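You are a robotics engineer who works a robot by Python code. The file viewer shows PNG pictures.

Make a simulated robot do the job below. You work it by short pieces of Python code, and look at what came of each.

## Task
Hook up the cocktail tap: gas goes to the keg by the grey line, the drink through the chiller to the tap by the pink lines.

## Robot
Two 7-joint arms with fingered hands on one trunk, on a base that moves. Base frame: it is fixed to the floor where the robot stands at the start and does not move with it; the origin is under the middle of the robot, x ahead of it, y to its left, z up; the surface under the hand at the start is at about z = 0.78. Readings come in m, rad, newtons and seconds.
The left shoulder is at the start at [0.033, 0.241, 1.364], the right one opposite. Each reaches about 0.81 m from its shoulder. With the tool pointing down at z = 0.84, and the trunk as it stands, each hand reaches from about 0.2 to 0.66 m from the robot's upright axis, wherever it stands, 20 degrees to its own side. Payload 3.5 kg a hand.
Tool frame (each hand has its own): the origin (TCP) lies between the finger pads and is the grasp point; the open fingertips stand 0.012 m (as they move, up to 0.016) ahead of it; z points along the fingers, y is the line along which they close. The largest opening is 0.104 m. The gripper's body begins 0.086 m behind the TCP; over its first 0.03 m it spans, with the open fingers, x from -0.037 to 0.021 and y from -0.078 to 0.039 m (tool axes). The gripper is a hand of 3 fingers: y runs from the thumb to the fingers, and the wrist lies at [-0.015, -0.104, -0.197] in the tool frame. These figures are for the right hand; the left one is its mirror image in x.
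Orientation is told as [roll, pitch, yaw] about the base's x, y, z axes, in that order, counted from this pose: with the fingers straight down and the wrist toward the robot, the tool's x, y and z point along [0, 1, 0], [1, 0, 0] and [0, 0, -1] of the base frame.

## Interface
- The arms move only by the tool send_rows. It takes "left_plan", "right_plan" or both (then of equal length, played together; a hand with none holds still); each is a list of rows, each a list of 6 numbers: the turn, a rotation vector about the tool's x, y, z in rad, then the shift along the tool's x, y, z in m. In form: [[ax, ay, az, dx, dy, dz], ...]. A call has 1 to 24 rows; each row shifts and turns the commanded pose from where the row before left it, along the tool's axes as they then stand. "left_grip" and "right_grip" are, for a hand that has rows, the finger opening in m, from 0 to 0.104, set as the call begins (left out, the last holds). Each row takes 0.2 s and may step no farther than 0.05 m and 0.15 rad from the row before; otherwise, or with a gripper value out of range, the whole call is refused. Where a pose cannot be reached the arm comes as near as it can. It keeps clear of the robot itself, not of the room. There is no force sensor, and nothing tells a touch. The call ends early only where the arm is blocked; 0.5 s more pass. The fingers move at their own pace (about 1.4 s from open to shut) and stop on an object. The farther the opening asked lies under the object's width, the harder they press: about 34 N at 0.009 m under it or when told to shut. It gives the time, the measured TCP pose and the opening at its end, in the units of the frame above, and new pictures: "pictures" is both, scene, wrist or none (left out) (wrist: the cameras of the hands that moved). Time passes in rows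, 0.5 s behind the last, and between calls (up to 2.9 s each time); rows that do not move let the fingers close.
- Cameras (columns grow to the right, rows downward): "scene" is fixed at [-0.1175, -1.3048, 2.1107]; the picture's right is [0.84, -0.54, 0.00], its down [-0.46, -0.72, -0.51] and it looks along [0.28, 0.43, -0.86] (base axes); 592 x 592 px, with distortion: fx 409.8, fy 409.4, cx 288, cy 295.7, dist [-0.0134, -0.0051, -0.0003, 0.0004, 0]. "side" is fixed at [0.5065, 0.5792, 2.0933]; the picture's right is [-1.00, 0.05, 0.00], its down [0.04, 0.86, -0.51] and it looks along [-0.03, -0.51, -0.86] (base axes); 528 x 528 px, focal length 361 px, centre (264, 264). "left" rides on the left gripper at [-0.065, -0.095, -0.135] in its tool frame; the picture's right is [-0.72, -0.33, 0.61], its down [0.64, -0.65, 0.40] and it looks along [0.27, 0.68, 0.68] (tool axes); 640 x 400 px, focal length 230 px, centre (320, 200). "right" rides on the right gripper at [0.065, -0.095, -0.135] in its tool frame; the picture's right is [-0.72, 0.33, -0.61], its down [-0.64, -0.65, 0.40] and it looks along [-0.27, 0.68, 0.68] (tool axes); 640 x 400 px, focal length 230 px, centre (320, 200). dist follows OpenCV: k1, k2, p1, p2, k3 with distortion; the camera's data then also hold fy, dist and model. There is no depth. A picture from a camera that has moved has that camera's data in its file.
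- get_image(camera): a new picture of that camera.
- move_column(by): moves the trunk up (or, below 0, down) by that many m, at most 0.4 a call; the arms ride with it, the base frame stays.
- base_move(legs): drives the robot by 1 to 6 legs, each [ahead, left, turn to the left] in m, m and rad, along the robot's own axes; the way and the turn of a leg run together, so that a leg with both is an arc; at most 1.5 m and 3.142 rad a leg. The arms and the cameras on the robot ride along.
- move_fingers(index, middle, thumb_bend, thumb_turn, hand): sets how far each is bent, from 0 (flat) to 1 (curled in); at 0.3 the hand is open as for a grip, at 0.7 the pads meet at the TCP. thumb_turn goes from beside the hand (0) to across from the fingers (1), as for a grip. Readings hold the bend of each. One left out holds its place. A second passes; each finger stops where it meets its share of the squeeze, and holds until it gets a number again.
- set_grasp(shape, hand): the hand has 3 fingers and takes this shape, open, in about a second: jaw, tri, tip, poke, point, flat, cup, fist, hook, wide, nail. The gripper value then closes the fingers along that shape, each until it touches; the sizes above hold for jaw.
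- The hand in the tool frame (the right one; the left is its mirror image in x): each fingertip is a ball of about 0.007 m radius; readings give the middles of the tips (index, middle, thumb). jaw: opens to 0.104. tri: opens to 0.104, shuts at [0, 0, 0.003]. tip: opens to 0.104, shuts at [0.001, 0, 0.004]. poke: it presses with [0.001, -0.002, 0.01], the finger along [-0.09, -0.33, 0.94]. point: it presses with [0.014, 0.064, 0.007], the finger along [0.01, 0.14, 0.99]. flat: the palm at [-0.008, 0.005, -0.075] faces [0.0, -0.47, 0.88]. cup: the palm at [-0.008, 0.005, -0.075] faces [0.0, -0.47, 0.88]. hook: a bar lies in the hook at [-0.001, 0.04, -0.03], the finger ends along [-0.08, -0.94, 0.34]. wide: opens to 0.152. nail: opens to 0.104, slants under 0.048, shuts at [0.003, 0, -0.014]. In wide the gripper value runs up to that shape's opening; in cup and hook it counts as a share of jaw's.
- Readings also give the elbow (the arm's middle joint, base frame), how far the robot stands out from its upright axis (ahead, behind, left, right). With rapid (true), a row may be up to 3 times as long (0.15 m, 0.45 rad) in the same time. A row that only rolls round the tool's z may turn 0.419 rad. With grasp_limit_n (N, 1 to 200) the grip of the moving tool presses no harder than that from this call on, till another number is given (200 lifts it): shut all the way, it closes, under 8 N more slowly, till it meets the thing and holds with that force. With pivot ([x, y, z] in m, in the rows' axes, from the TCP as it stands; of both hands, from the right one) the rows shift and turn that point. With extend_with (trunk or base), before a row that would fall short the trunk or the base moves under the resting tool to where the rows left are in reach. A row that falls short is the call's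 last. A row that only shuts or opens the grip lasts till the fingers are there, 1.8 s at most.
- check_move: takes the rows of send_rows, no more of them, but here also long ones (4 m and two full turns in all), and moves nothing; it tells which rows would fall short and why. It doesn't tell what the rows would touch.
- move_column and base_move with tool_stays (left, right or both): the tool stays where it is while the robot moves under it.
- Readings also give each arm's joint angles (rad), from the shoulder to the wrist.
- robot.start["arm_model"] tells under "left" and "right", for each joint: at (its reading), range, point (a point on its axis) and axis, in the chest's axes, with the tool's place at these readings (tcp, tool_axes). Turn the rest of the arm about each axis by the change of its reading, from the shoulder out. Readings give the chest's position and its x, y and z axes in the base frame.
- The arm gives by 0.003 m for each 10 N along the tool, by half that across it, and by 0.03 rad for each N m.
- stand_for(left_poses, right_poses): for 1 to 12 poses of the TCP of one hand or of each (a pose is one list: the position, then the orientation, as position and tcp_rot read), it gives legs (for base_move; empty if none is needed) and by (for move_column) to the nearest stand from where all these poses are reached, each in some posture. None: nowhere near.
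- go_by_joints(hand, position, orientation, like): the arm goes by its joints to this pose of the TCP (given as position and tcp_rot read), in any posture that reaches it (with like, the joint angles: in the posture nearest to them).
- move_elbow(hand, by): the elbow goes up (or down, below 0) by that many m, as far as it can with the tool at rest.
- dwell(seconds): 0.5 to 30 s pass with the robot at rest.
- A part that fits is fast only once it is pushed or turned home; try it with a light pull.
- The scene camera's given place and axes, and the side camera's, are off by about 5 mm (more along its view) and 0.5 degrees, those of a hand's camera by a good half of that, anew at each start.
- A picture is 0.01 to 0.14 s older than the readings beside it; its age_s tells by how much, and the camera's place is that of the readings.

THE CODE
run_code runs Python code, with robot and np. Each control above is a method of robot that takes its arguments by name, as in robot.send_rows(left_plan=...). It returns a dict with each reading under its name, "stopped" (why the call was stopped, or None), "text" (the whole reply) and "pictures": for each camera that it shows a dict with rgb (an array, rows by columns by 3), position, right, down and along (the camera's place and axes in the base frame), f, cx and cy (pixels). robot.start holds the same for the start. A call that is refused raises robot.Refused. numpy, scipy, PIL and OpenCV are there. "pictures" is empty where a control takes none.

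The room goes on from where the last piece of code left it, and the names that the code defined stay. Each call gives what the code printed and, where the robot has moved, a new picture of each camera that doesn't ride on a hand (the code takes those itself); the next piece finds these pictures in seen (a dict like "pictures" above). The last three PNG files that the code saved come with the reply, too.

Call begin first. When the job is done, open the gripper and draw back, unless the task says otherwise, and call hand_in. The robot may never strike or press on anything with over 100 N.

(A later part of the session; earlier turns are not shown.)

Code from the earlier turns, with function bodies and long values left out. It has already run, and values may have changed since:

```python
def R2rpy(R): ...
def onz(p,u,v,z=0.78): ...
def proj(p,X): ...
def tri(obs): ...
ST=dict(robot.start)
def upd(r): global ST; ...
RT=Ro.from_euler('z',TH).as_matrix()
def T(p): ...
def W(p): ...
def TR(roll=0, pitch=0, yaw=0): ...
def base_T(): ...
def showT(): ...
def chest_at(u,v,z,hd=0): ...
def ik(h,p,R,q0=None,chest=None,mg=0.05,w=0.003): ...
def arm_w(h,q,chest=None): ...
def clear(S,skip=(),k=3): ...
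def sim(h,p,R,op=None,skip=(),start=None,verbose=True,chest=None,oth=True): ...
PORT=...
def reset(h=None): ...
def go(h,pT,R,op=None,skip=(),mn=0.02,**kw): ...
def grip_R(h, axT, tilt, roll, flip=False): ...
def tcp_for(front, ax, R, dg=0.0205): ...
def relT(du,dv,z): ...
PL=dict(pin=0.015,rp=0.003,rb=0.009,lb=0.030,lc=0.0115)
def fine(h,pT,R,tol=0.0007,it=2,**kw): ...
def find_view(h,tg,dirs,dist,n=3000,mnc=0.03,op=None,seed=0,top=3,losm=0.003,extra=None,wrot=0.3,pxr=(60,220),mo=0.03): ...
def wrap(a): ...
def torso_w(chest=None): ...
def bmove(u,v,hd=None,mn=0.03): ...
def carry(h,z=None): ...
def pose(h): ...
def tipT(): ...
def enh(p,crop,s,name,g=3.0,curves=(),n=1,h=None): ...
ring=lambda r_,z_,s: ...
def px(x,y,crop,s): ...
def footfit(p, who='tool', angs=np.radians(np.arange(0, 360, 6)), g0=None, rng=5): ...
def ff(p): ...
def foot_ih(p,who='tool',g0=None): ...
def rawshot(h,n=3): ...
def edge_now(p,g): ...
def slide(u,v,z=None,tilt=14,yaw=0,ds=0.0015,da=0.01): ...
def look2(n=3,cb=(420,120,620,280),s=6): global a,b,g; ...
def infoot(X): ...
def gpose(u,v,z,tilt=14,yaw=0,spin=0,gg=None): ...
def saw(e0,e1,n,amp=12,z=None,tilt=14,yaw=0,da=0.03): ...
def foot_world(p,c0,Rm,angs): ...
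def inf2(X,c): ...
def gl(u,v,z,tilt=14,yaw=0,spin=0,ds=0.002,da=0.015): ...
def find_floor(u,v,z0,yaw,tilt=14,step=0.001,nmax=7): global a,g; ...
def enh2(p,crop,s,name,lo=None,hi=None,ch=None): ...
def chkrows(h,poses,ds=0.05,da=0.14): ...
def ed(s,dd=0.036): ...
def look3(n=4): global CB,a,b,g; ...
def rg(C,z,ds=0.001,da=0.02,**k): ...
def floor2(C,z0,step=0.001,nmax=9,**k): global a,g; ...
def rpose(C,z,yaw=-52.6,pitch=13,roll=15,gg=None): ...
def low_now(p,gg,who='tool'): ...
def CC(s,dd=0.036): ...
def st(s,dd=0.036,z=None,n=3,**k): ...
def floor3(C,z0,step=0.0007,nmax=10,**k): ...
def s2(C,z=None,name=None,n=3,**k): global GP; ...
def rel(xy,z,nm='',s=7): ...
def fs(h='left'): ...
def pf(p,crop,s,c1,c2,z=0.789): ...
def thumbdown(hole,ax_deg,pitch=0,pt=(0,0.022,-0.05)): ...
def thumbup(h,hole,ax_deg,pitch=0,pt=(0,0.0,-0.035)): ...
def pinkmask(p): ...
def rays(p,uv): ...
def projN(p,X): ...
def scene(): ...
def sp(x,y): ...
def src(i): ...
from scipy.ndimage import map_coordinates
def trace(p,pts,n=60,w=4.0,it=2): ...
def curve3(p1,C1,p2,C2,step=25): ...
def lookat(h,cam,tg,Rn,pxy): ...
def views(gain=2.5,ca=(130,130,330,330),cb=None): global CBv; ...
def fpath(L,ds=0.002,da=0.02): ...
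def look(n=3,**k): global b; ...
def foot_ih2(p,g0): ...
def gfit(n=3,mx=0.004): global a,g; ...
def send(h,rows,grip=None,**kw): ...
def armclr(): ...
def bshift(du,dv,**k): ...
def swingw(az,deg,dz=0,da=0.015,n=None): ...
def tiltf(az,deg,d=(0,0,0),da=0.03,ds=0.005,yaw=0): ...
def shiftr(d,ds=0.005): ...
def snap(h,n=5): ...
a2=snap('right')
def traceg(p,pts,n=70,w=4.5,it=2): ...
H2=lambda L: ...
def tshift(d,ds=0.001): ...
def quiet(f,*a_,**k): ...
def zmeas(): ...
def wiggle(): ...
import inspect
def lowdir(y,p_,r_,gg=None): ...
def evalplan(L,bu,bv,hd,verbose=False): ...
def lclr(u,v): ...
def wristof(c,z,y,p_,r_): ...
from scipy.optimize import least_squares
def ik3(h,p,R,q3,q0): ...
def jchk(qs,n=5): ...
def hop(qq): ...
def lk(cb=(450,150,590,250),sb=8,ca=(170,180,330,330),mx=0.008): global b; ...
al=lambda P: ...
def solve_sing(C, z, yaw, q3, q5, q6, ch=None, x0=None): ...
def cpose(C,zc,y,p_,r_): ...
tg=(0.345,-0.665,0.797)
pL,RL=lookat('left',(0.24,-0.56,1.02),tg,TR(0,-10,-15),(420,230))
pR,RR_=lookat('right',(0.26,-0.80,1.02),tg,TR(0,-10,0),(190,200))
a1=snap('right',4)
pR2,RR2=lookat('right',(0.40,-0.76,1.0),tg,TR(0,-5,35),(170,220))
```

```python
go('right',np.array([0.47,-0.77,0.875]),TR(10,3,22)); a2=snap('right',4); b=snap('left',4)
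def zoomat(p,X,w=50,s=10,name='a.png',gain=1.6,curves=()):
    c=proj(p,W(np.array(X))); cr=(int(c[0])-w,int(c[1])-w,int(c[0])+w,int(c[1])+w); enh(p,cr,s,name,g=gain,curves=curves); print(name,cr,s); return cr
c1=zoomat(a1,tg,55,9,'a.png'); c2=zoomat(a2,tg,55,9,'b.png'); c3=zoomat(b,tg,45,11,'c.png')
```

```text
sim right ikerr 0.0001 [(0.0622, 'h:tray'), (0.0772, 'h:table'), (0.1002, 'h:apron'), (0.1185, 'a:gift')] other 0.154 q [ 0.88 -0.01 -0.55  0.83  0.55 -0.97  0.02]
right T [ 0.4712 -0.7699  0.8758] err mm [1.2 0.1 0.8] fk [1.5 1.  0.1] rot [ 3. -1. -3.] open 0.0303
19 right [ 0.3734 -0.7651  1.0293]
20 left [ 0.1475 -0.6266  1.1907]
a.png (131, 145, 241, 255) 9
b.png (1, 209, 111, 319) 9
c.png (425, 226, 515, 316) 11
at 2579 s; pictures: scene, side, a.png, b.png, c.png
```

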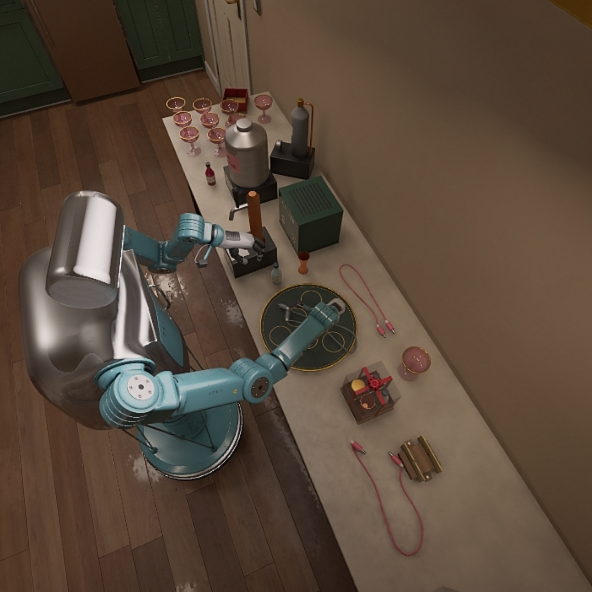

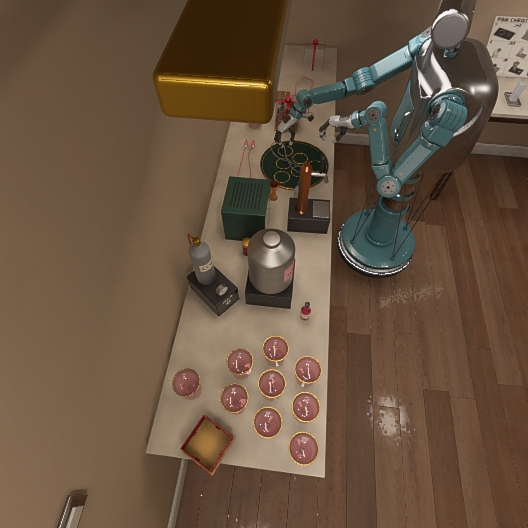

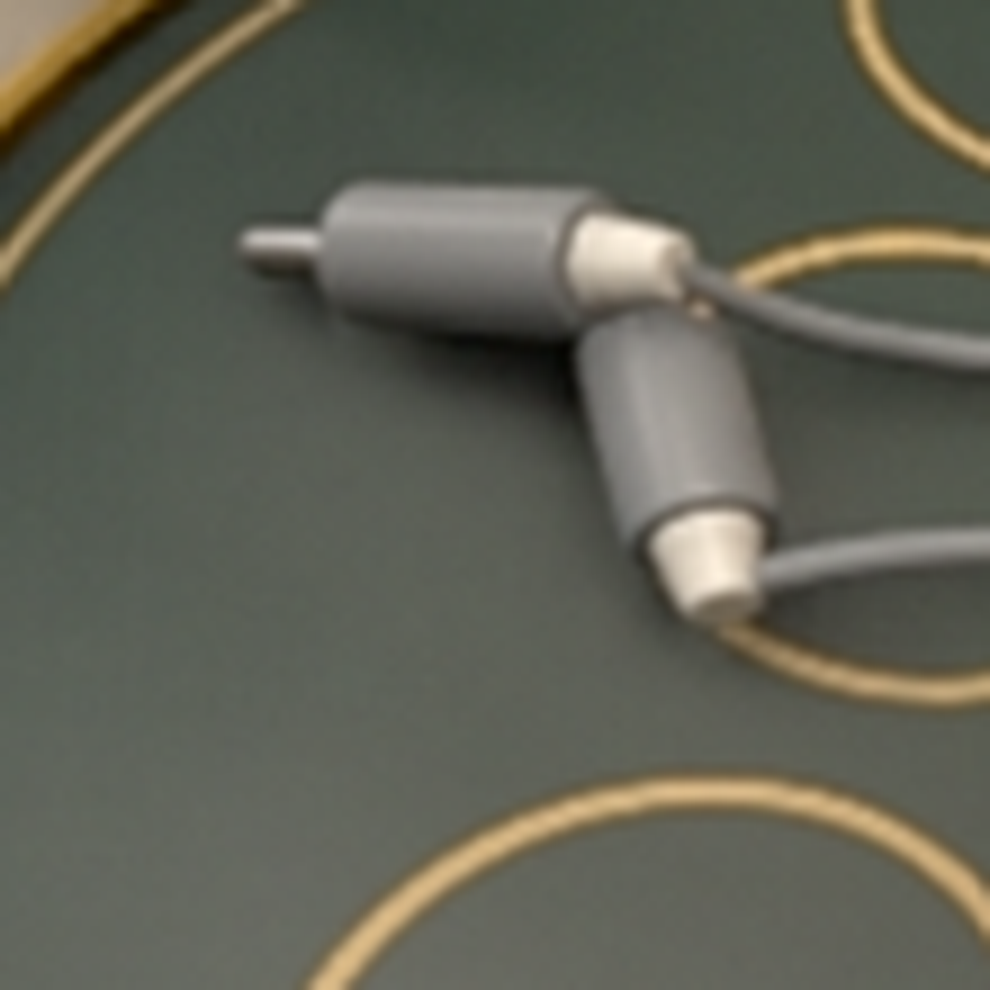

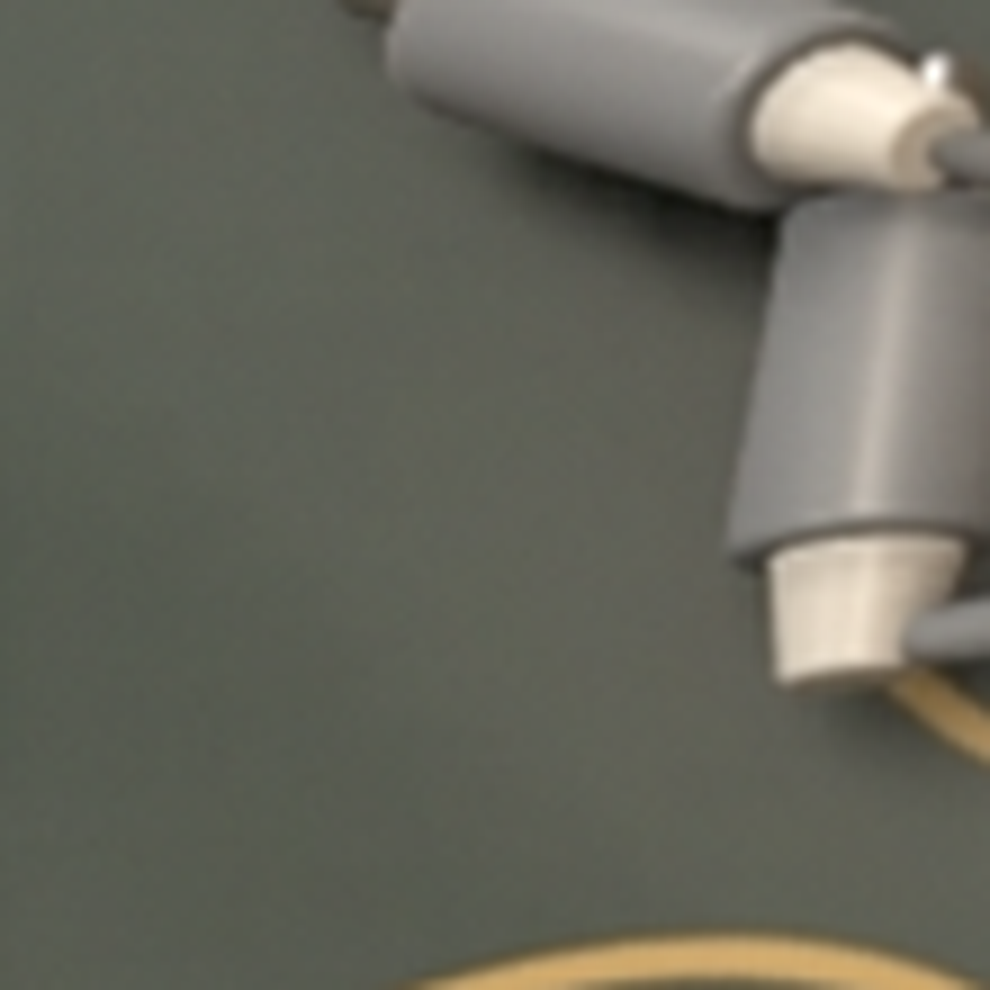

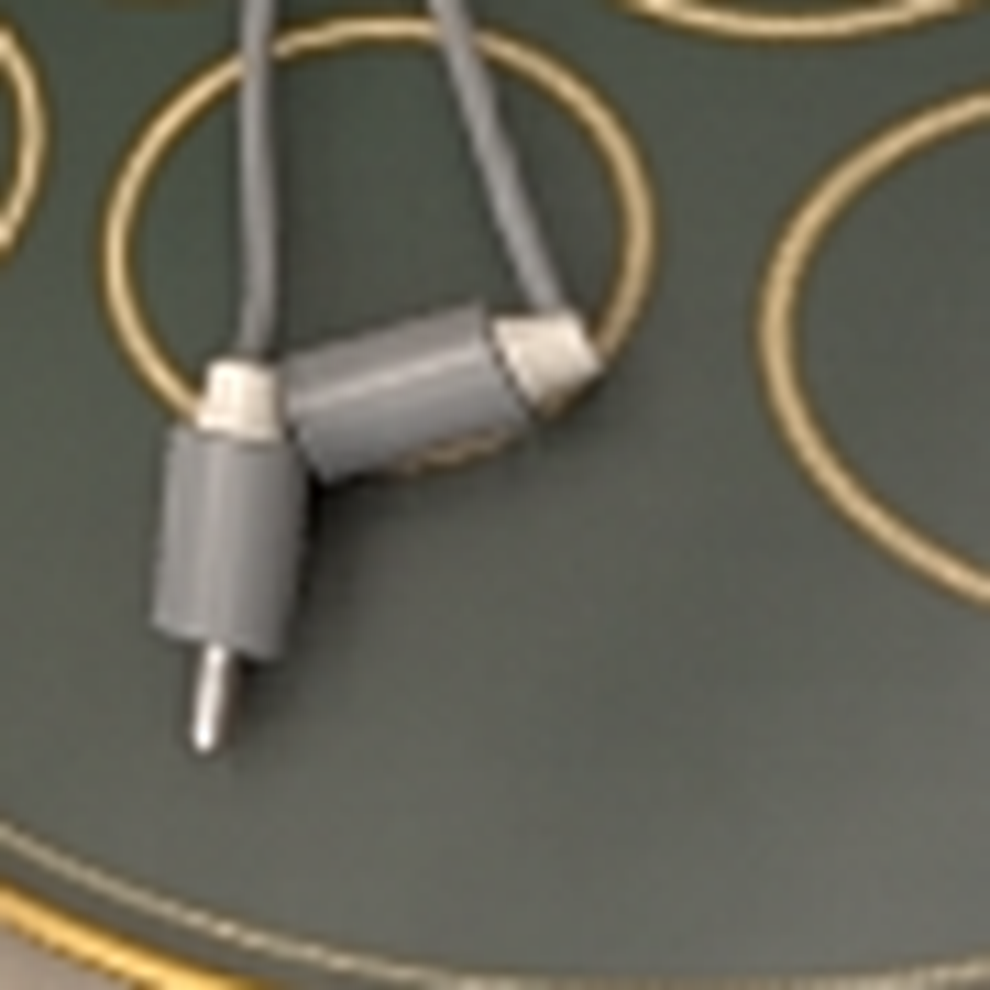

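```python
from scipy.ndimage import gaussian_filter
def plug_edges(f,ax,cam,P=None):
    # silhouette samples (3D point, 3D outward dir, part) in the table frame
    P=P or PL; pin,rb,lb,lc,rp=P['pin'],P['rb'],P['lb'],P['lc'],P['rp']; c=T(cam['position']); out=[]
    v=c-(f-ax*lb/2); e1=np.cross(ax,v); e1/=np.linalg.norm(e1); e2=np.cross(e1,ax)  # e2 toward the camera
    dperp=v@e2; cs=v@ax/np.linalg.norm(v)
    for s0,r0,s1,r1,n,part in((0.003,rp,pin-0.003,rp,6,'pin'),(-0.002,rb,-lb+0.002,rb,12,'bar'),(-lb-0.002,0.0062,-lb-lc+0.0015,0.0047,3,'boot')):
        for t in np.linspace(0,1,n):
            s=s0+t*(s1-s0); r=r0+t*(r1-r0); k=r/dperp
            for sg in(1,-1):
                d=sg*np.sqrt(1-k*k)*e1+k*e2; out.append((f+ax*s+r*d,d,part))
    for an in np.radians([-60,-42,42,60]):
        for s,sg,part in((0,1,'front'),(-lb,-1,'rear')):
            side=-1 if sg*cs>0 else 1
            out.append((f+ax*s+rb*(np.sin(an)*e1+side*np.cos(an)*e2),sg*ax,part))
    for an in np.radians([-30,0,30]):
        side=-1 if -cs>0 else 1
        out.append((f+ax*(-lb-lc)+0.0044*(np.sin(an)*e1+side*np.cos(an)*e2),-ax,'end'))
    vv=v/np.linalg.norm(v); d=ax-vv*(ax@vv); d/=np.linalg.norm(d)
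    out.append((f+ax*(pin-rp*0.7)+d*rp*0.7,d,'tip')); out.append(out[-1])
    return out
def fit_plug(views,f0,ax0,w=3.0,it=4,P=None,mask=None,prior=None,parts=None,thr=4.0,fixz=None,verbose=True):
    f=np.array(f0,float); ax=np.array(ax0,float); ax/=np.linalg.norm(ax)
    def mk(x,f,ax):
        e1=np.cross(ax,[0,0,1.]); e1/=np.linalg.norm(e1); e2=np.cross(e1,ax); a_=ax+x[3]*e1+x[4]*e2; return f+x[:3],a_/np.linalg.norm(a_)
    for k in range(it):
        obs=[]; ww=w if k<it-2 else min(w,1.6)
        for vi,p in enumerate(views):
            im=p['rgb'].astype(float); im=255*(im/255)**0.8
            E=plug_edges(f,ax,p,P); X=np.array([W(e[0]) for e in E]); D=np.array([W(e[1]) for e in E])
            q,_=projN(p,X); q2,_=projN(p,X+D*0.0005); N=q2-q; N/=np.linalg.norm(N,axis=1)[:,None]
            s=np.arange(-ww-0.5,ww+0.51,0.1)
            for j in range(len(E)):
                if parts and E[j][2] not in parts: continue
                if mask is not None and mask(vi,E[j][0],E[j][2]): continue
                if not(4<q[j,0]<635 and 4<q[j,1]<395): continue
                Q=q[j]+s[:,None]*N[j]; pr=np.stack([map_coordinates(im[...,c_],[Q[:,1],Q[:,0]],order=1) for c_ in range(3)],1)
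                gr=np.linalg.norm(pr[10:]-pr[:-10],axis=1); ss=s[5:-5]; sc=gr*np.exp(-0.5*(ss/(ww*0.9))**2); i=sc.argmax()
                if gr[i]<thr or i==0 or i==len(ss)-1: continue
                m=(np.abs(ss-ss[i])<0.7); gg=np.clip(gr[m]-0.6*gr[i],0,None); off=(gg@ss[m])/gg.sum()
                obs.append((vi,j,q[j]+off*N[j],N[j],min(1,gr[i]/15)))
        def res(x):
            f1,a1_=mk(x,f,ax); out=[]
            for vi,p in enumerate(views):
                oo=[o for o in obs if o[0]==vi]
                if not oo: continue
                E=plug_edges(f1,a1_,p,P); q,_=projN(p,np.array([W(E[o[1]][0]) for o in oo]))
                out+=[((q[i]-o[2])@o[3])*o[4] for i,o in enumerate(oo)]
            if prior is not None: out+=list((f1-f0)/prior[0]*0.3)+list((a1_-ax0)/prior[1]*0.3)
            if fixz is not None: out+=[(f1[2]-fixz)*3000,(f1[2]-a1_[2]*0.03-fixz)*3000]
            return np.array(out+list(x*np.array([20,20,20,0.5,0.5])))
        s_=least_squares(res,np.zeros(5),loss='cauchy',f_scale=0.35,x_scale=[1e-3]*3+[0.03]*2); f,ax=mk(s_.x,f,ax)
    r_=s_.fun[:len(obs)]
    if verbose: print('plug front',f.round(4),'yaw %.1f el %.1f'%(np.degrees(np.arctan2(ax[1],ax[0])),np.degrees(np.arcsin(ax[2]))),'n',len(obs),'mad %.2f'%np.median(np.abs(r_)))
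    return f,ax
def pcurves(f,ax,p,P=None): return [[W(e[0]) for e in plug_edges(f,ax,p,P)]]
tip,e=tri([(a1,*px(240,250,c1,9)),(b,*px(205,752,c3,11))]); print(T(tip),e)
end,e=tri([(a1,*px(683,266,c1,9)),(a2,*px(935,150,c2,9)),(b,*px(246,368,c3,11))]); print(T(end),e,np.linalg.norm(tip-end))
ax=T(tip-end); ax/=np.linalg.norm(ax)
fA,axA=fit_plug([a1,a2,b],T(tip)-0.015*ax,ax)
endB,e=tri([(a1,*px(727,606,c1,9)),(a2,*px(838,678,c2,9)),(b,*px(588,340,c3,11))]); print(T(endB),e)
frB=T(onz(b,*px(305,422,c3,11),0.797)); ax=frB-T(endB); ax[2]=0; ax/=np.linalg.norm(ax)
fB,axB=fit_plug([a1,a2,b],T(endB)+0.0417*ax,ax,parts=('bar','boot','rear','end'))
c1=zoomat(a1,tg,55,9,'a.png',curves=pcurves(fA,axA,a1)+pcurves(fB,axB,a1)); c3=zoomat(b,tg,45,11,'c.png',curves=pcurves(fA,axA,b)+pcurves(fB,axB,b))
```

```text
[ 0.3518 -0.6096  0.788 ] [array([ 0.4, -0.4]), array([0.4, 0.3])]
[ 0.3785 -0.6557  0.8074] [array([ 0.1, -0. ]), array([-0.1,  0. ]), array([-0.,  0.])] 0.05665958091701053
plug front [ 0.3599 -0.6221  0.7916] yaw 120.8 el -21.1 n 158 mad 0.37
[ 0.3549 -0.6904  0.7943] [array([ 0.1, -0.4]), array([0.1, 0.8]), array([-0.1,  0.2])]
plug front [ 0.3769 -0.6512  0.7943] yaw 60.2 el -0.2 n 103 mad 0.35
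a.png (131, 145, 241, 255) 9
c.png (425, 226, 515, 316) 11
at 2579 s; pictures: a.png, c.png
```

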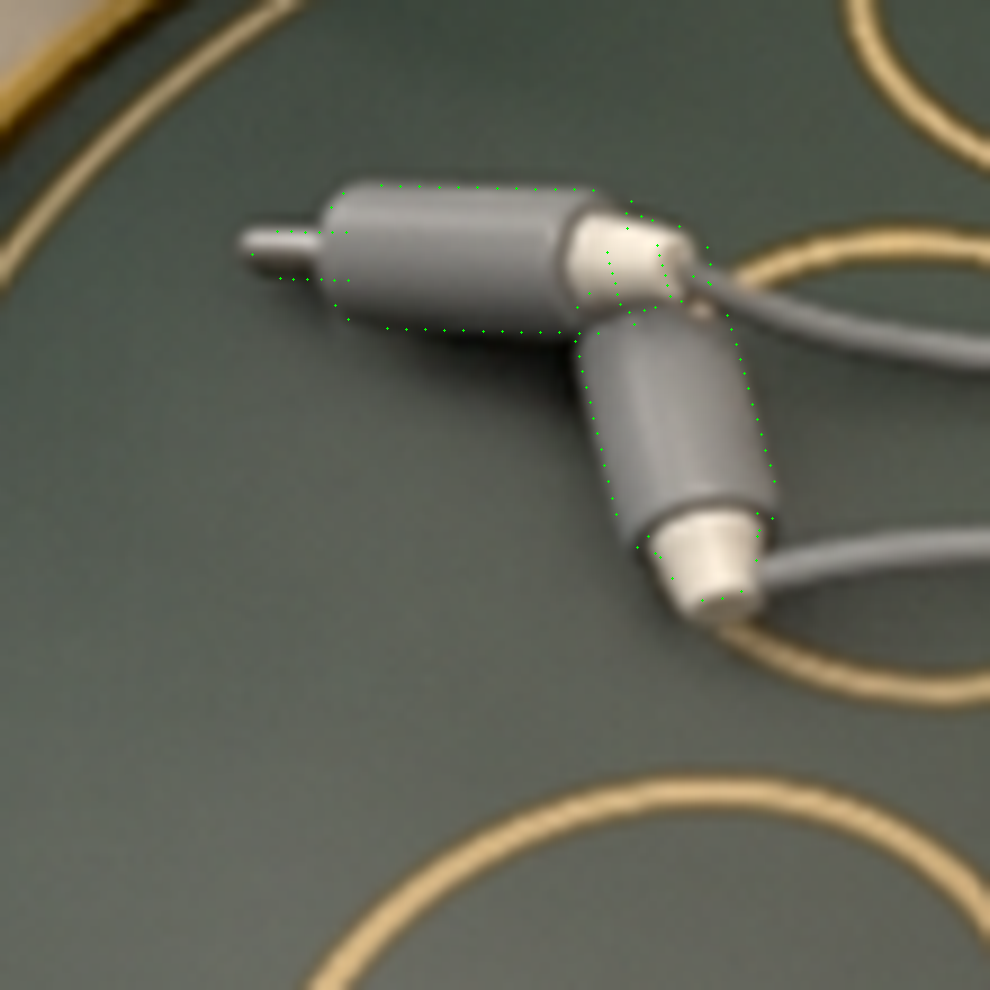

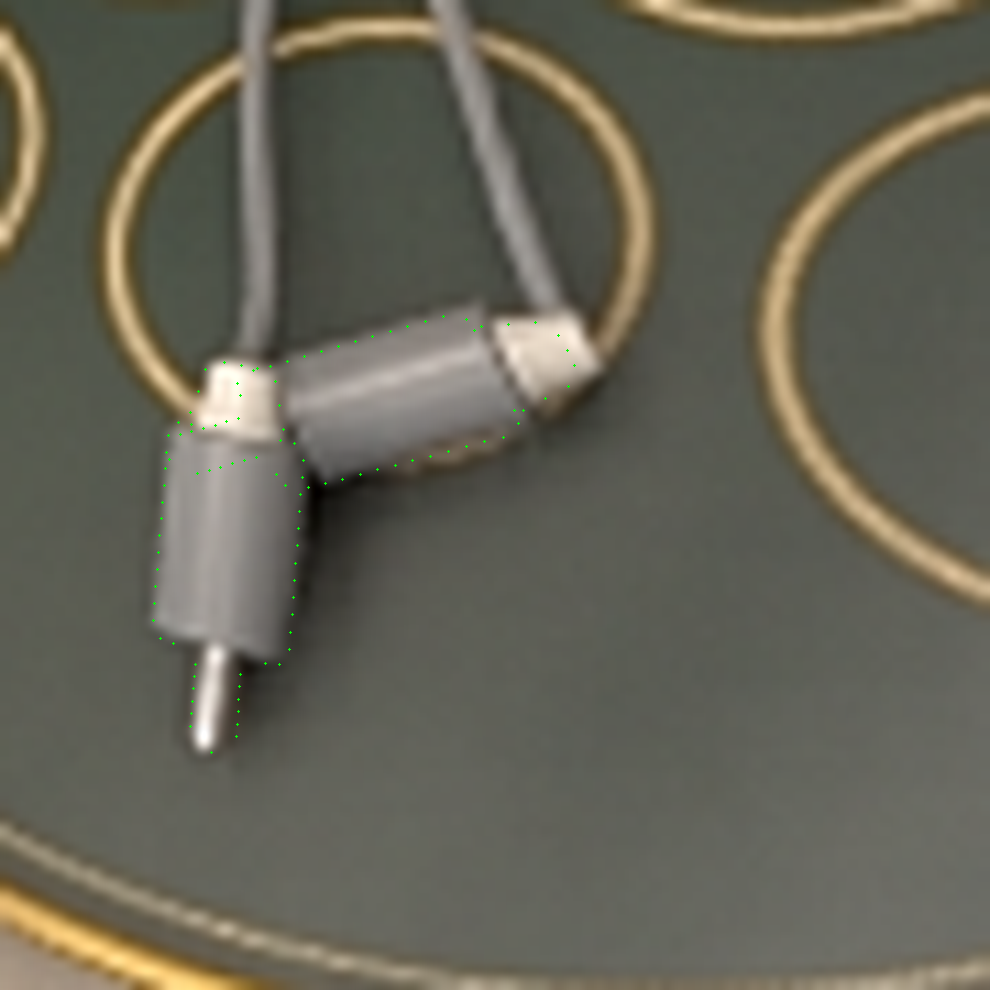

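```python
go('right',np.array([0.33,-0.86,1.0]),TR(0,-5,10))
go('left',np.array([0.27,-0.66,1.05]),TR(0,-10,5))
bmove(-0.13,-0.88,0,mn=0.04)
def tipsT(h):
    p,R=pose(h); return (np.array(ST[h+'_fingertips'])-p)@R
for shp in ('tri','nail','tip','jaw'):
    upd(robot.set_grasp(shape=shp,hand='left'))
    for op in (0.03,0.018,0.010):
        send('left',[[0]*6]*3,grip=op); print(shp,op,ST['left_opening'],(tipsT('left')*1000).round(1).tolist(),ST['left_bend'])
send('left',[[0]*6]*2,grip=0.03)
```

```text
sim right ikerr 0.0000 [(0.088, 'h:tray'), (0.103, 'h:table'), (0.126, 'h:apron'), (0.131, 'h:gift')] other 0.148 q [ 0.53  0.43 -0.61  2.13  0.28 -1.57  0.59]
right T [ 0.3284 -0.8606  0.9991] err mm [-1.6 -0.6 -0.9] fk [ 0.1  0.7 -0.7] rot [ 3. -6. -3.] open 0.0303
sim left ikerr 0.0000 [(0.1809, 'a:spout'), (0.1909, 'h:spout'), (0.1967, 'a:tapb'), (0.2061, 'h:tower')] other 0.050 q [ 0.42  0.   -0.74  2.3  -0.39 -1.96  0.62]
left T [ 0.2715 -0.6593  1.0505] err mm [1.5 0.7 0.5] fk [2.8 0.2 0.4] rot [-4. -3.  0.] open 0.0288
bchk [(0.1378, 'gift'), (0.1743, 'spout'), (0.1881, 'tapb')]
bchk [(0.0887, 'gift'), (0.1759, 'spout'), (0.1897, 'tapb')]
base [-0.1315 -0.8832] -0.1
tri 0.03 0.0311 [[863.9, -386.3, 989.7], [866.0, -368.0, 993.0], [820.3, -375.0, 993.4]] [0.59, 0.58, 0.57, 1.0]
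tri 0.018 0.0196 [[858.3, -386.1, 990.8], [860.7, -368.0, 993.4], [827.4, -374.9, 993.4]] [0.63, 0.63, 0.62, 1.0]
tri 0.01 0.009 [[854.3, -386.3, 990.4], [857.1, -368.0, 993.4], [831.3, -375.3, 993.1]] [0.66, 0.66, 0.67, 1.0]
nail 0.03 0.03 [[866.0, -382.9, 1008.8], [841.0, -376.0, 1043.3], [820.4, -379.4, 1010.8]] [0.7, 0.93, 0.5, 1.0]
nail 0.018 0.0184 [[860.3, -382.9, 1009.1], [841.0, -376.0, 1043.3], [826.8, -381.2, 1011.0]] [0.72, 0.93, 0.5, 1.0]
nail 0.01 0.0101 [[855.3, -382.8, 1009.0], [841.0, -376.0, 1043.3], [830.9, -381.1, 1009.9]] [0.74, 0.93, 0.5, 1.0]
tip 0.03 0.0284 [[866.1, -378.0, 992.3], [841.0, -376.0, 1043.3], [819.4, -373.8, 993.5]] [0.58, 0.93, 0.59, 1.0]
tip 0.018 0.0188 [[860.1, -377.2, 992.1], [841.0, -376.0, 1043.3], [827.0, -375.0, 992.6]] [0.62, 0.93, 0.62, 1.0]
tip 0.01 0.0091 [[854.3, -377.3, 990.9], [841.0, -376.5, 1044.8], [831.1, -374.6, 993.0]] [0.66, 0.93, 0.66, 1.0]
jaw 0.03 0.0297 [[865.0, -383.7, 990.6], [867.3, -366.4, 993.2], [821.9, -374.7, 993.8]] [0.59, 0.58, 0.58, 1.0]
jaw 0.018 0.0163 [[859.4, -382.3, 990.9], [860.3, -366.8, 994.4], [828.6, -375.3, 993.8]] [0.63, 0.63, 0.64, 1.0]
jaw 0.01 0.0094 [[855.5, -382.7, 991.4], [856.8, -365.4, 993.9], [832.3, -375.4, 993.1]] [0.66, 0.66, 0.66, 1.0]
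at 2610 s; pictures: scene, side
```

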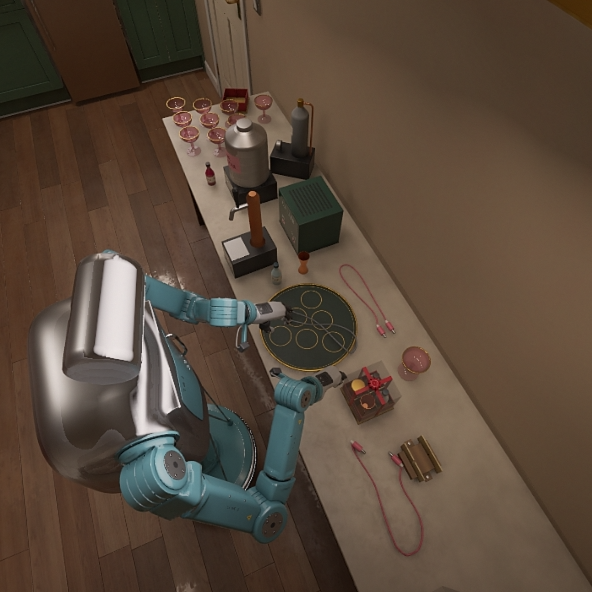

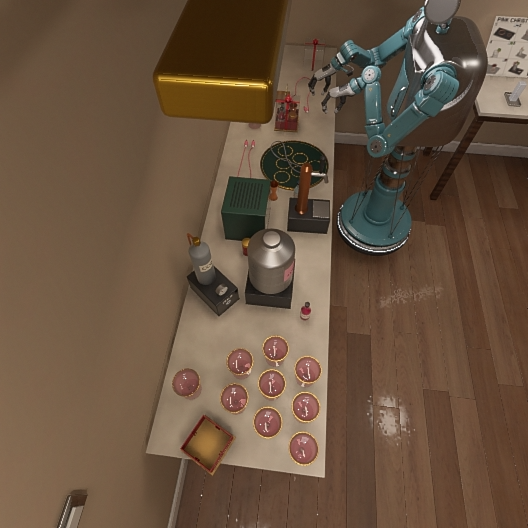

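```python
p_,R_=pose('left')
for nm,v_ in [('tri30',[[863.9,-386.3,989.7],[866.0,-368.0,993.0],[820.3,-375.0,993.4]]),('tri18',[[858.3,-386.1,990.8],[860.7,-368.0,993.4],[827.4,-374.9,993.4]]),('nail18',[[860.3,-382.9,1009.1],[841.0,-376.0,1043.3],[826.8,-381.2,1011.0]]),('tip18',[[860.1,-377.2,992.1],[841.0,-376.0,1043.3],[827.0,-375.0,992.6]]),('jaw18',[[859.4,-382.3,990.9],[860.3,-366.8,994.4],[828.6,-375.3,993.8]])]:
    print(nm,((np.array(v_)/1000@R_.T+p_)*1000).round(1).tolist())
fs('left')
send('left',[[0]*6]*2,grip=0.017)
a=rawshot('right',4); c=zoomat(a,T(pose('left')[0])+[0,0,0.02],60,8,'a.png',gain=1.6); print(T(a['position']),T(p_))
```

```text
tri30 [[-9.2, 20.7, 4.4], [9.5, 21.5, 4.4], [-0.4, -23.7, 3.0]]
tri18 [[-9.2, 15.0, 3.4], [9.2, 16.2, 4.0], [0.2, -16.6, 2.9]]
nail18 [[-2.7, 16.5, -14.1], [8.8, -3.8, -46.4], [-2.9, -17.1, -15.5]]
tip18 [[-0.1, 16.2, 3.7], [8.8, -3.8, -46.4], [-0.1, -17.0, 3.7]]
jaw18 [[-5.3, 15.9, 3.9], [10.6, 15.7, 3.2], [-0.0, -15.4, 2.5]]
jaw 0.0292 [0.58, 0.58, 0.58, 1.0] [[-0.0064, 0.0223, 0.0038], [0.011, 0.0223, 0.0034], [0.0003, -0.023, 0.0031]]
a.png (-160, -281, -40, -161) 8
[ 0.2184 -0.9702  1.1303] [ 0.2783 -0.815   1.0509]
at 2611 s; pictures: scene, side, a.png
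```

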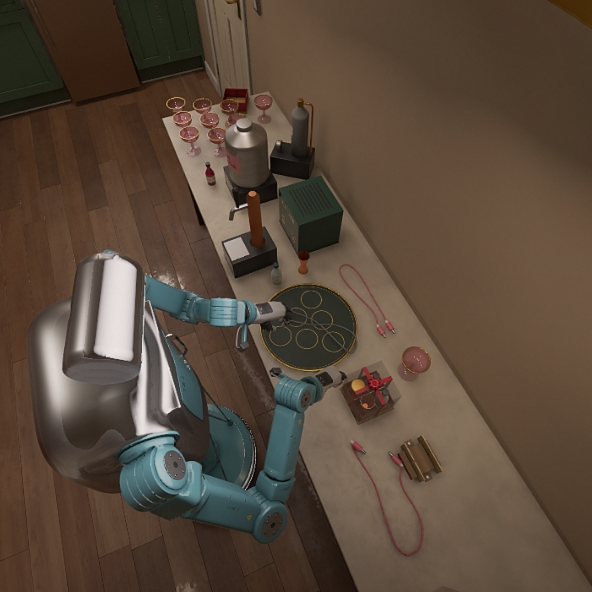

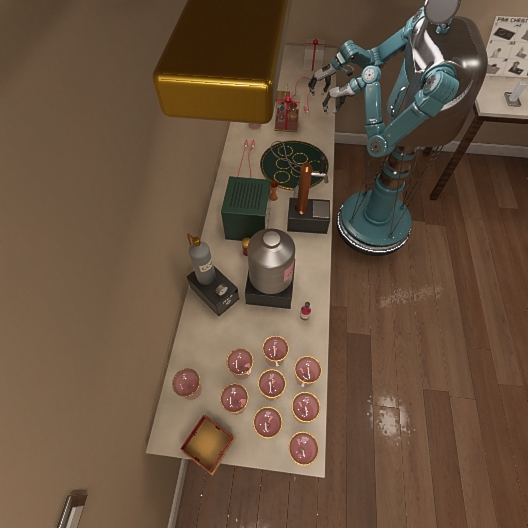

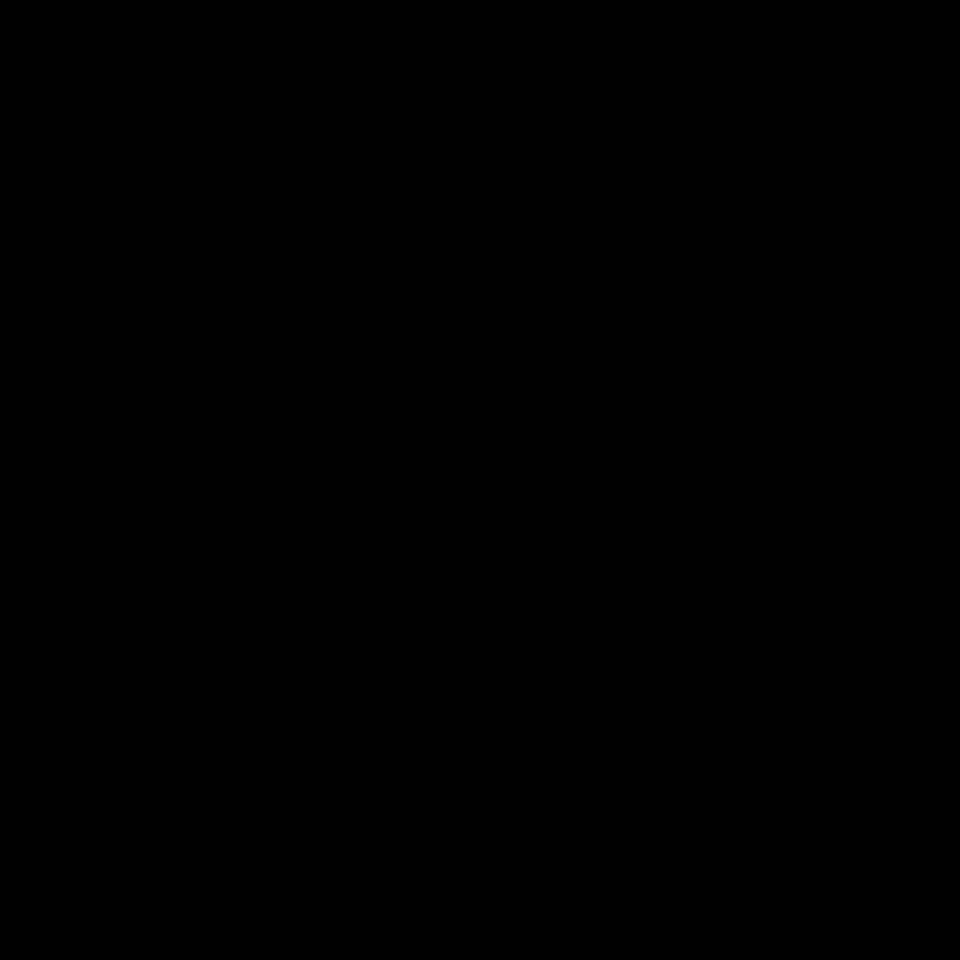

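```python
upd(robot.set_grasp(shape='tri',hand='left')); send('left',[[0]*6]*3,grip=0.028)
fA=fA+[0,0,0.0008]
RA=grip_R('left',axA,0,0); pA=tcp_for(fA,axA,RA,dg=0.0165); print(pA,np.degrees(R2rpy(RT.T@RA)))
up=-T(RA[:,2])
go('left',pA+0.05*up,RA,mn=0.015)
res=find_view('right',pA+[0,0,0.005],((0.45,-0.8,0.42),0.15),(0.16,0.28),n=4000,mnc=0.03)
```

```text
[ 0.3671 -0.6343  0.8016] [-21.1499   0.      30.819 ]
sim left ikerr 0.0000 [(0.0385, 'h:tray'), (0.0482, 'h:sbottle'), (0.0535, 'h:table'), (0.1305, 'a:sbottle')] other 0.058 q [ 0.11  0.39 -0.22  1.77  0.12 -1.04  1.  ]
left T [ 0.36   -0.6158  0.8493] err mm [2.2 3.  1. ] fk [2.2 3.6 1.5] rot [-0. -1.  1.] open 0.0272
[0, 0, 0, 0, 0]
at 2617 s; pictures: scene, side
```

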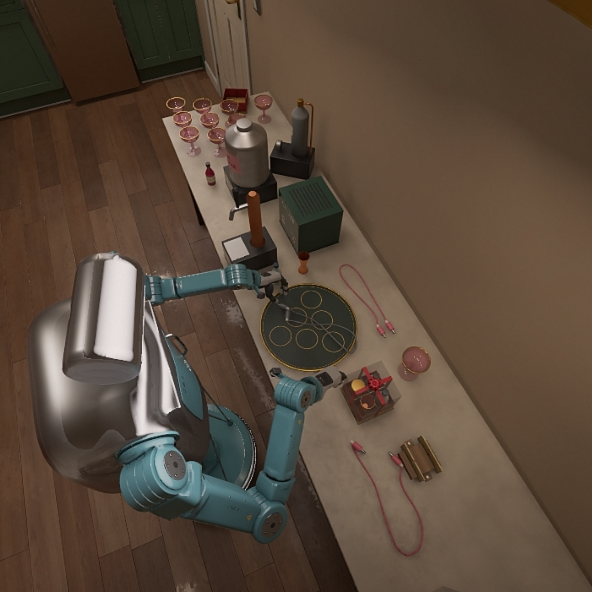

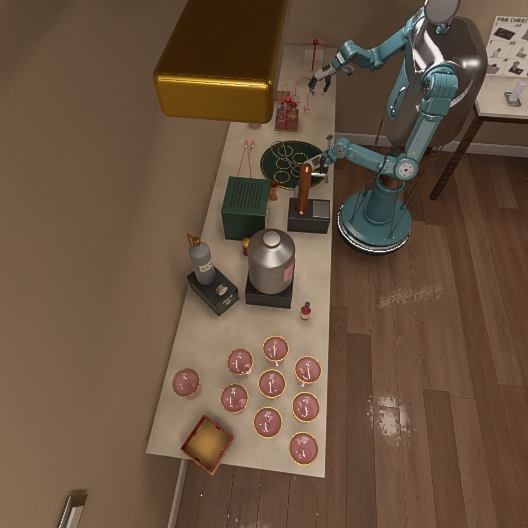

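```python
def bgo(u,v,hd,stay='both',mn=0.03):
    (u0,v0),h0=base_T(); ch=chest_at(u,v,ST['chest position'][2],hd)
    S=np.vstack([torso_w(ch),[[*W([u,v,0.1]),0.243]]]); c=clear(S)[0]; out=[c]
    for h in ('left','right'):
        if stay in (h,'both'):
            p,R=pose(h); q,e=ik(h,p,R,np.array(ST[h+'_joint angles']),ch,mg=0.05); out+=[h,q.round(2),round(e,4),clear(arm_w(h,q,ch))[0]]
            if e>0.002 or clear(arm_w(h,q,ch))[0][0]<mn: print(out); raise RuntimeError('unsafe')
    print(out)
    if c[0]<mn: raise RuntimeError('unsafe')
    da=wrap(np.radians(hd)-h0)
    if abs(da)>0.01: r=upd(robot.base_move(legs=[[0,0,float(da)]],tool_stays=stay)); print(r['stopped'])
    (u0,v0),h0=base_T()
    if np.hypot(u-u0,v-v0)>0.004: bshift(u-u0,v-v0,tool_stays=stay)
    reset()
bgo(-0.05,-0.85,22)
r=upd(robot.move_column(by=-0.06,tool_stays='both')); reset(); showT()
res=find_view('right',pA+[0,0,0.005],((0.4,-0.8,0.5),0.17),(0.16,0.30),n=5000,mnc=0.03)
```

```text
[(0.1641, 'table'), 'left', array([ 0.21,  0.17, -0.54,  1.75,  0.01, -1.07,  0.88]), np.float64(0.0), (0.1283, 'sbottle'), 'right', array([-0.23,  0.57,  0.2 ,  2.46,  0.46, -1.53,  0.48]), np.float64(0.0698), (0.1767, 'gift')]
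Traceback (most recent call last):
  File "code508", line 15, in <module>
    bgo(-0.05,-0.85,22)
    ~~~^^^^^^^^^^^^^^^^
  File "code508", line 7, in bgo
    if e>0.002 or clear(arm_w(h,q,ch))[0][0]<mn: print(out); raise RuntimeError('unsafe')
                                                             ^^^^^^^^^^^^^^^^^^^^^^^^^^^^
RuntimeError: unsafe
at 2617 s; pictures: none, as the robot has not moved
```

```python
go('right',np.array([0.46,-0.86,1.02]),TR(0,-15,40),mn=0.03)
bgo(-0.05,-0.85,22)
r=upd(robot.move_column(by=-0.06,tool_stays='both')); reset(); showT()
res=find_view('right',pA+[0,0,0.005],((0.4,-0.8,0.5),0.17),(0.16,0.30),n=5000,mnc=0.03)
```

```text
sim right ikerr 0.0000 [(0.0803, 'h:gift'), (0.1888, 'a:gift'), (0.2036, 'h:tray'), (0.209, 'h:table')] other 0.201 q [ 0.9   0.14 -0.77  1.41  0.59 -1.03  0.09]
right T [ 0.4576 -0.8583  1.0172] err mm [-2.4  1.7 -2.8] fk [-1.6  1.5 -2. ] rot [-1.  1. -3.] open 0.0303
[(0.1641, 'table'), 'left', array([ 0.2 ,  0.17, -0.54,  1.76,  0.01, -1.08,  0.88]), np.float64(0.0), (0.1296, 'sbottle'), 'right', array([ 0.29,  0.62, -0.33,  2.26,  0.45, -1.27,  0.37]), np.float64(0.0001), (0.1781, 'gift')]
None
base [-0.0524 -0.853 ] 22.2 None
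left T [ 0.3585 -0.6136  0.8495] rpy [-21.1  -0.   31.1] open 0.0272 q [0.26, 0.152, -0.511, 1.946, 0.023, -1.295, 0.85] elb [-0.0334 -0.5502  0.9401]
right T [ 0.4586 -0.8576  1.0179] rpy [ -0.1 -15.   40.2] open 0.0303 q [0.517, 0.761, -0.382, 2.354, 0.59, -1.401, 0.534] elb [ 0.2753 -1.1916  1.0369]
base (array([-0.0523, -0.853 ]), 0.387) chest [-0.0161 -0.8362  1.2338] t 2626.3
view [ 0.4783 -0.636   0.8501] [-11. -27.  78.] cam [ 0.3615 -0.7535  0.9136] d 0.160 [127. 180.] clr 0.0337 0.059 [ 0.74  0.37 -0.99  1.42  0.71 -0.41 -0.19]
view [ 0.4467 -0.6075  0.8523] [ 27. -37.  66.] cam [ 0.3825 -0.7609  0.9143] d 0.167 [168. 304.] clr 0.0281 0.04 [ 0.64  0.1  -0.51  1.01  1.73 -0.77 -1.16]
view [ 0.4644 -0.6024  0.8727] [-18. -34. 102.] cam [ 0.3918 -0.7604  0.9083] d 0.164 [114. 197.] clr 0.0461 0.04 [ 0.74  0.24 -0.79  1.19  1.66 -0.59 -1.43]
[2469, 674, 674, 3, 0]
at 2626 s; pictures: scene, side
```

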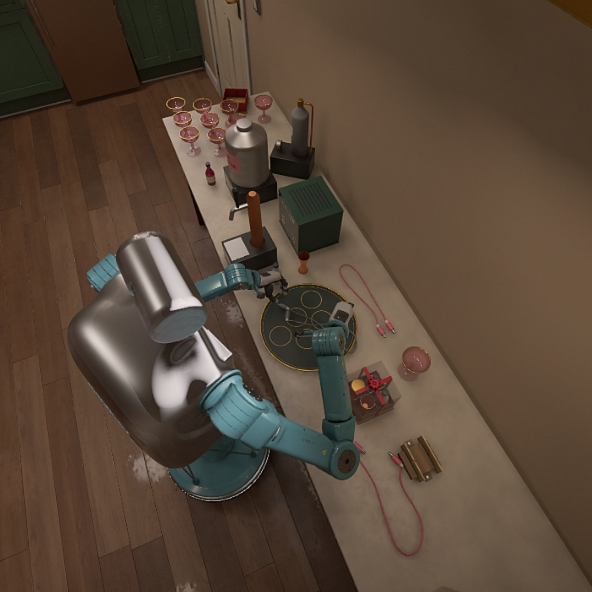

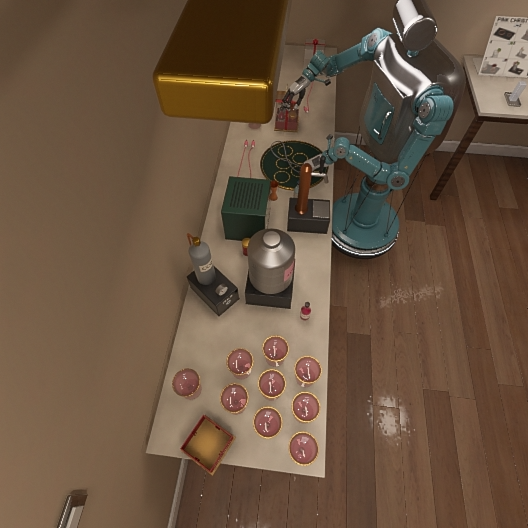

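```python
pR,RR_=lookat('right',(0.44,-0.80,0.92),pA+[0,0,0.01],TR(-11,-27,90),(120,190)); print(pR,np.degrees(R2rpy(RT.T@RR_)))
go('right',pR,RR_,mn=0.025)
fine('left',pA+0.022*up,RA)
a=snap('right',3); b=snap('left',3)
ca=zoomat(a,pA+[0,0,0.012],70,7,'a.png',curves=pcurves(fA,axA,a)); cb=zoomat(b,pA,50,10,'b.png',curves=pcurves(fA,axA,b))
```

```text
[ 0.4948 -0.6389  0.8698] [  1.1107 -37.5315  92.7092]
sim right ikerr 0.0001 [(0.0282, 'a:gift'), (0.05, 'h:tray'), (0.065, 'h:table'), (0.0815, 'h:gift')] other 0.081 q [ 0.79  0.15 -0.5   0.88  1.73 -0.96 -1.49]
right T [ 0.4932 -0.6379  0.8673] err mm [-1.6  1.  -2.5] fk [ 0.1 -0.3 -2. ] rot [ 3. -0.  1.] open 0.0303
left T [ 0.3622 -0.6281  0.8225] err mm [-0.8 -0.6  0.4] fk [-1.4 -0.3 -1. ] rot [2. 1. 3.] open 0.0272
  fine err [1.  1.2 0.4] [-2. -2. -4.]
left T [ 0.3634 -0.6279  0.8207] err mm [ 0.4 -0.4 -1.4] fk [-0.4  0.7  0.1] rot [ 1.  2. -6.] open 0.0272
  fine err [ 0.1 -0.2  0.9] [-2. -2.  5.]
left T [ 0.3638 -0.6278  0.8216] err mm [ 0.8 -0.3 -0.5] fk [0.  1.  1.5] rot [-2. -5.  4.] open 0.0272
21 right [ 0.4384 -0.8059  0.9192]
22 left [ 0.2873 -0.6845  0.9735]
a.png (57, 117, 197, 257) 7
b.png (294, 204, 394, 304) 10
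at 2631 s; pictures: scene, side, a.png, b.png
```

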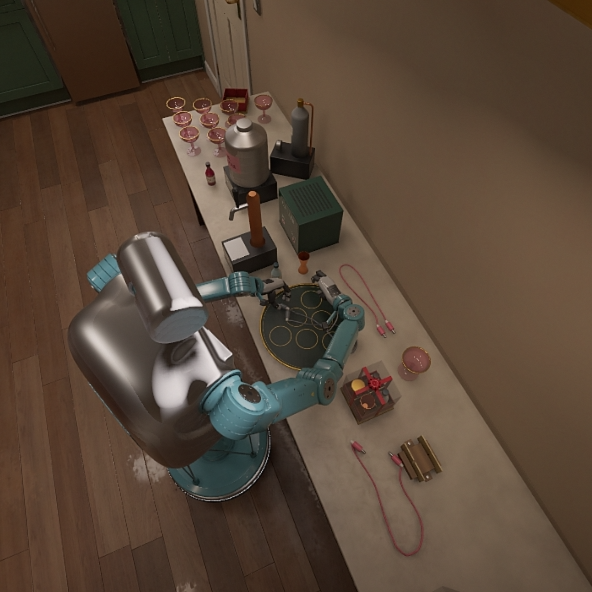

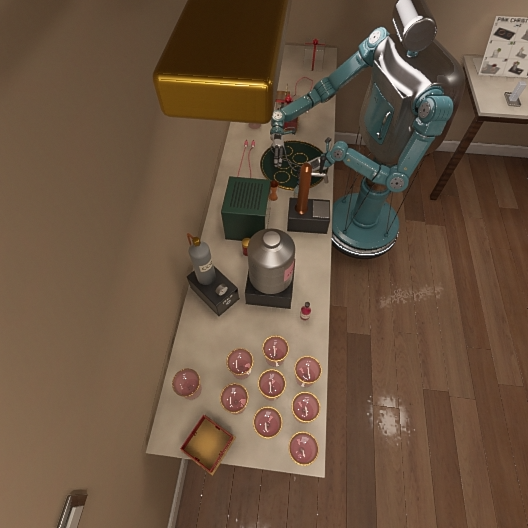

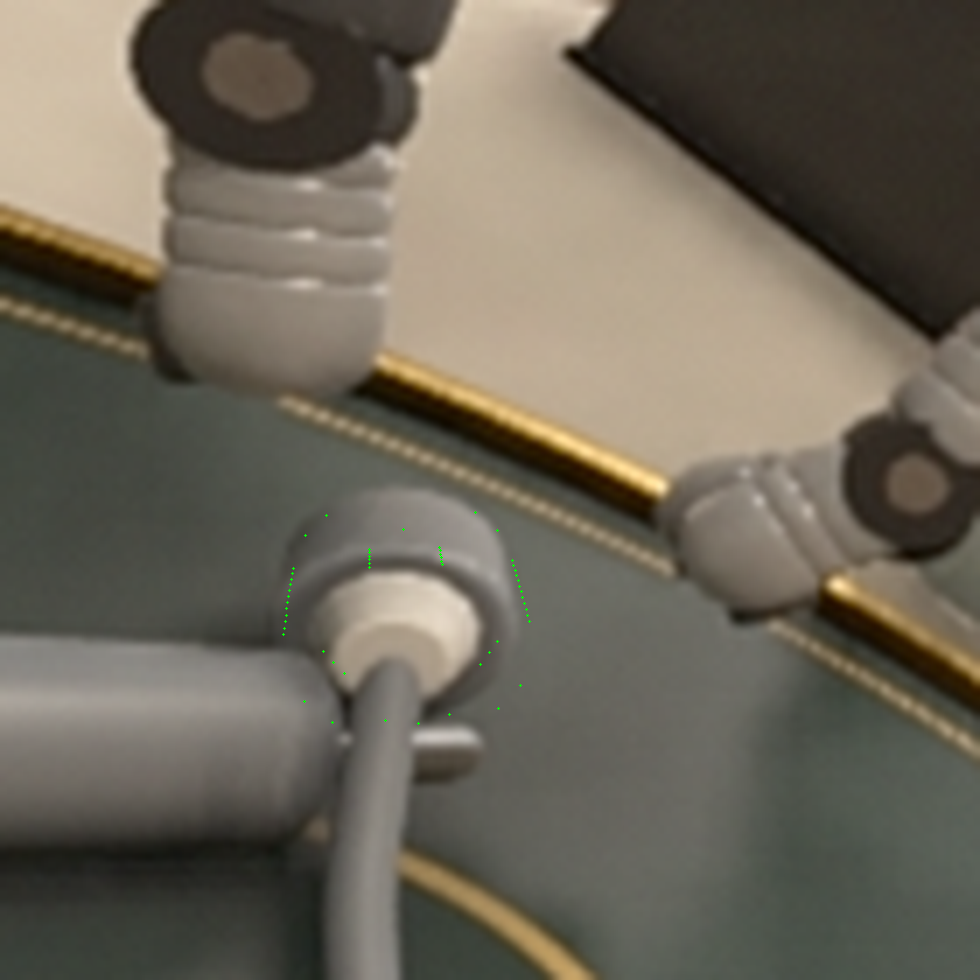

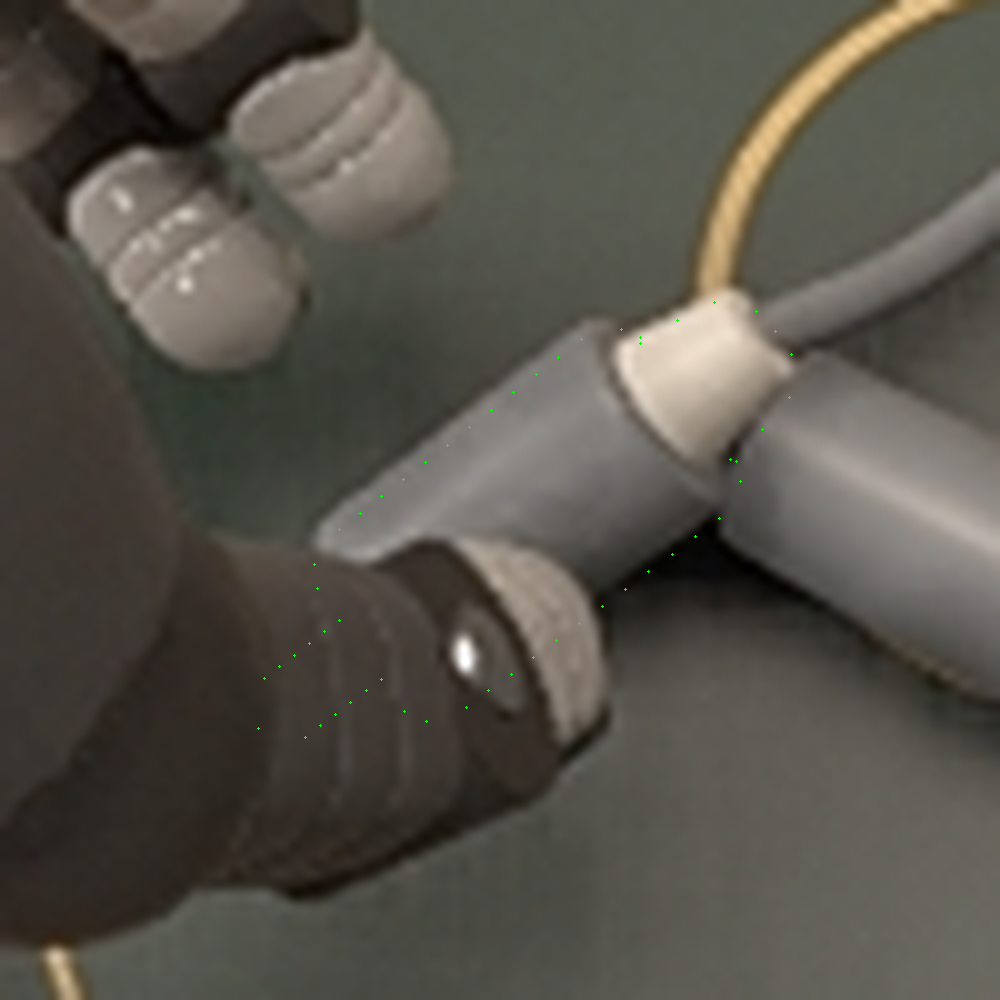

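```python
def tipcurves(h,p,tool=None,r=0.007,tips=None):
    t,R=tool or pose(h); out=[]
    for x in (tips if tips is not None else ST[h+'_fingertips']):
        X=t+R@np.array(x); v=X-p['position']; v/=np.linalg.norm(v); e1=np.cross(v,[0,0,1.]); e1/=np.linalg.norm(e1); e2=np.cross(v,e1)
        out.append([X+r*(np.cos(an)*e1+np.sin(an)*e2) for an in np.linspace(0,2*np.pi,28)])
    return out
f1,ax1=fit_plug([a,b],fA+[0,0,0.001],axA,parts=('bar','boot','rear','end','front'),mask=lambda vi,X,pt: vi==1 and (X-fA)@axA>-0.018 and proj(b,W(X))[1]>258)
fs('left')
ca=zoomat(a,pA+[0,0,0.012],70,7,'a.png',curves=pcurves(f1,ax1,a)+tipcurves('left',a,b['tc'])); cb=zoomat(b,pA,50,10,'b.png',curves=pcurves(f1,ax1,b)+tipcurves('left',b,b['tc']))
```

```text
plug front [ 0.3591 -0.6213  0.7954] yaw 122.3 el -16.3 n 52 mad 0.18
tri 0.0272 [0.59, 0.59, 0.59, 1.0] [[-0.0079, 0.0207, 0.0038], [0.0097, 0.021, 0.0033], [0.0005, -0.0221, 0.0029]]
a.png (57, 117, 197, 257) 7
b.png (294, 204, 394, 304) 10
at 2631 s; pictures: a.png, b.png
```

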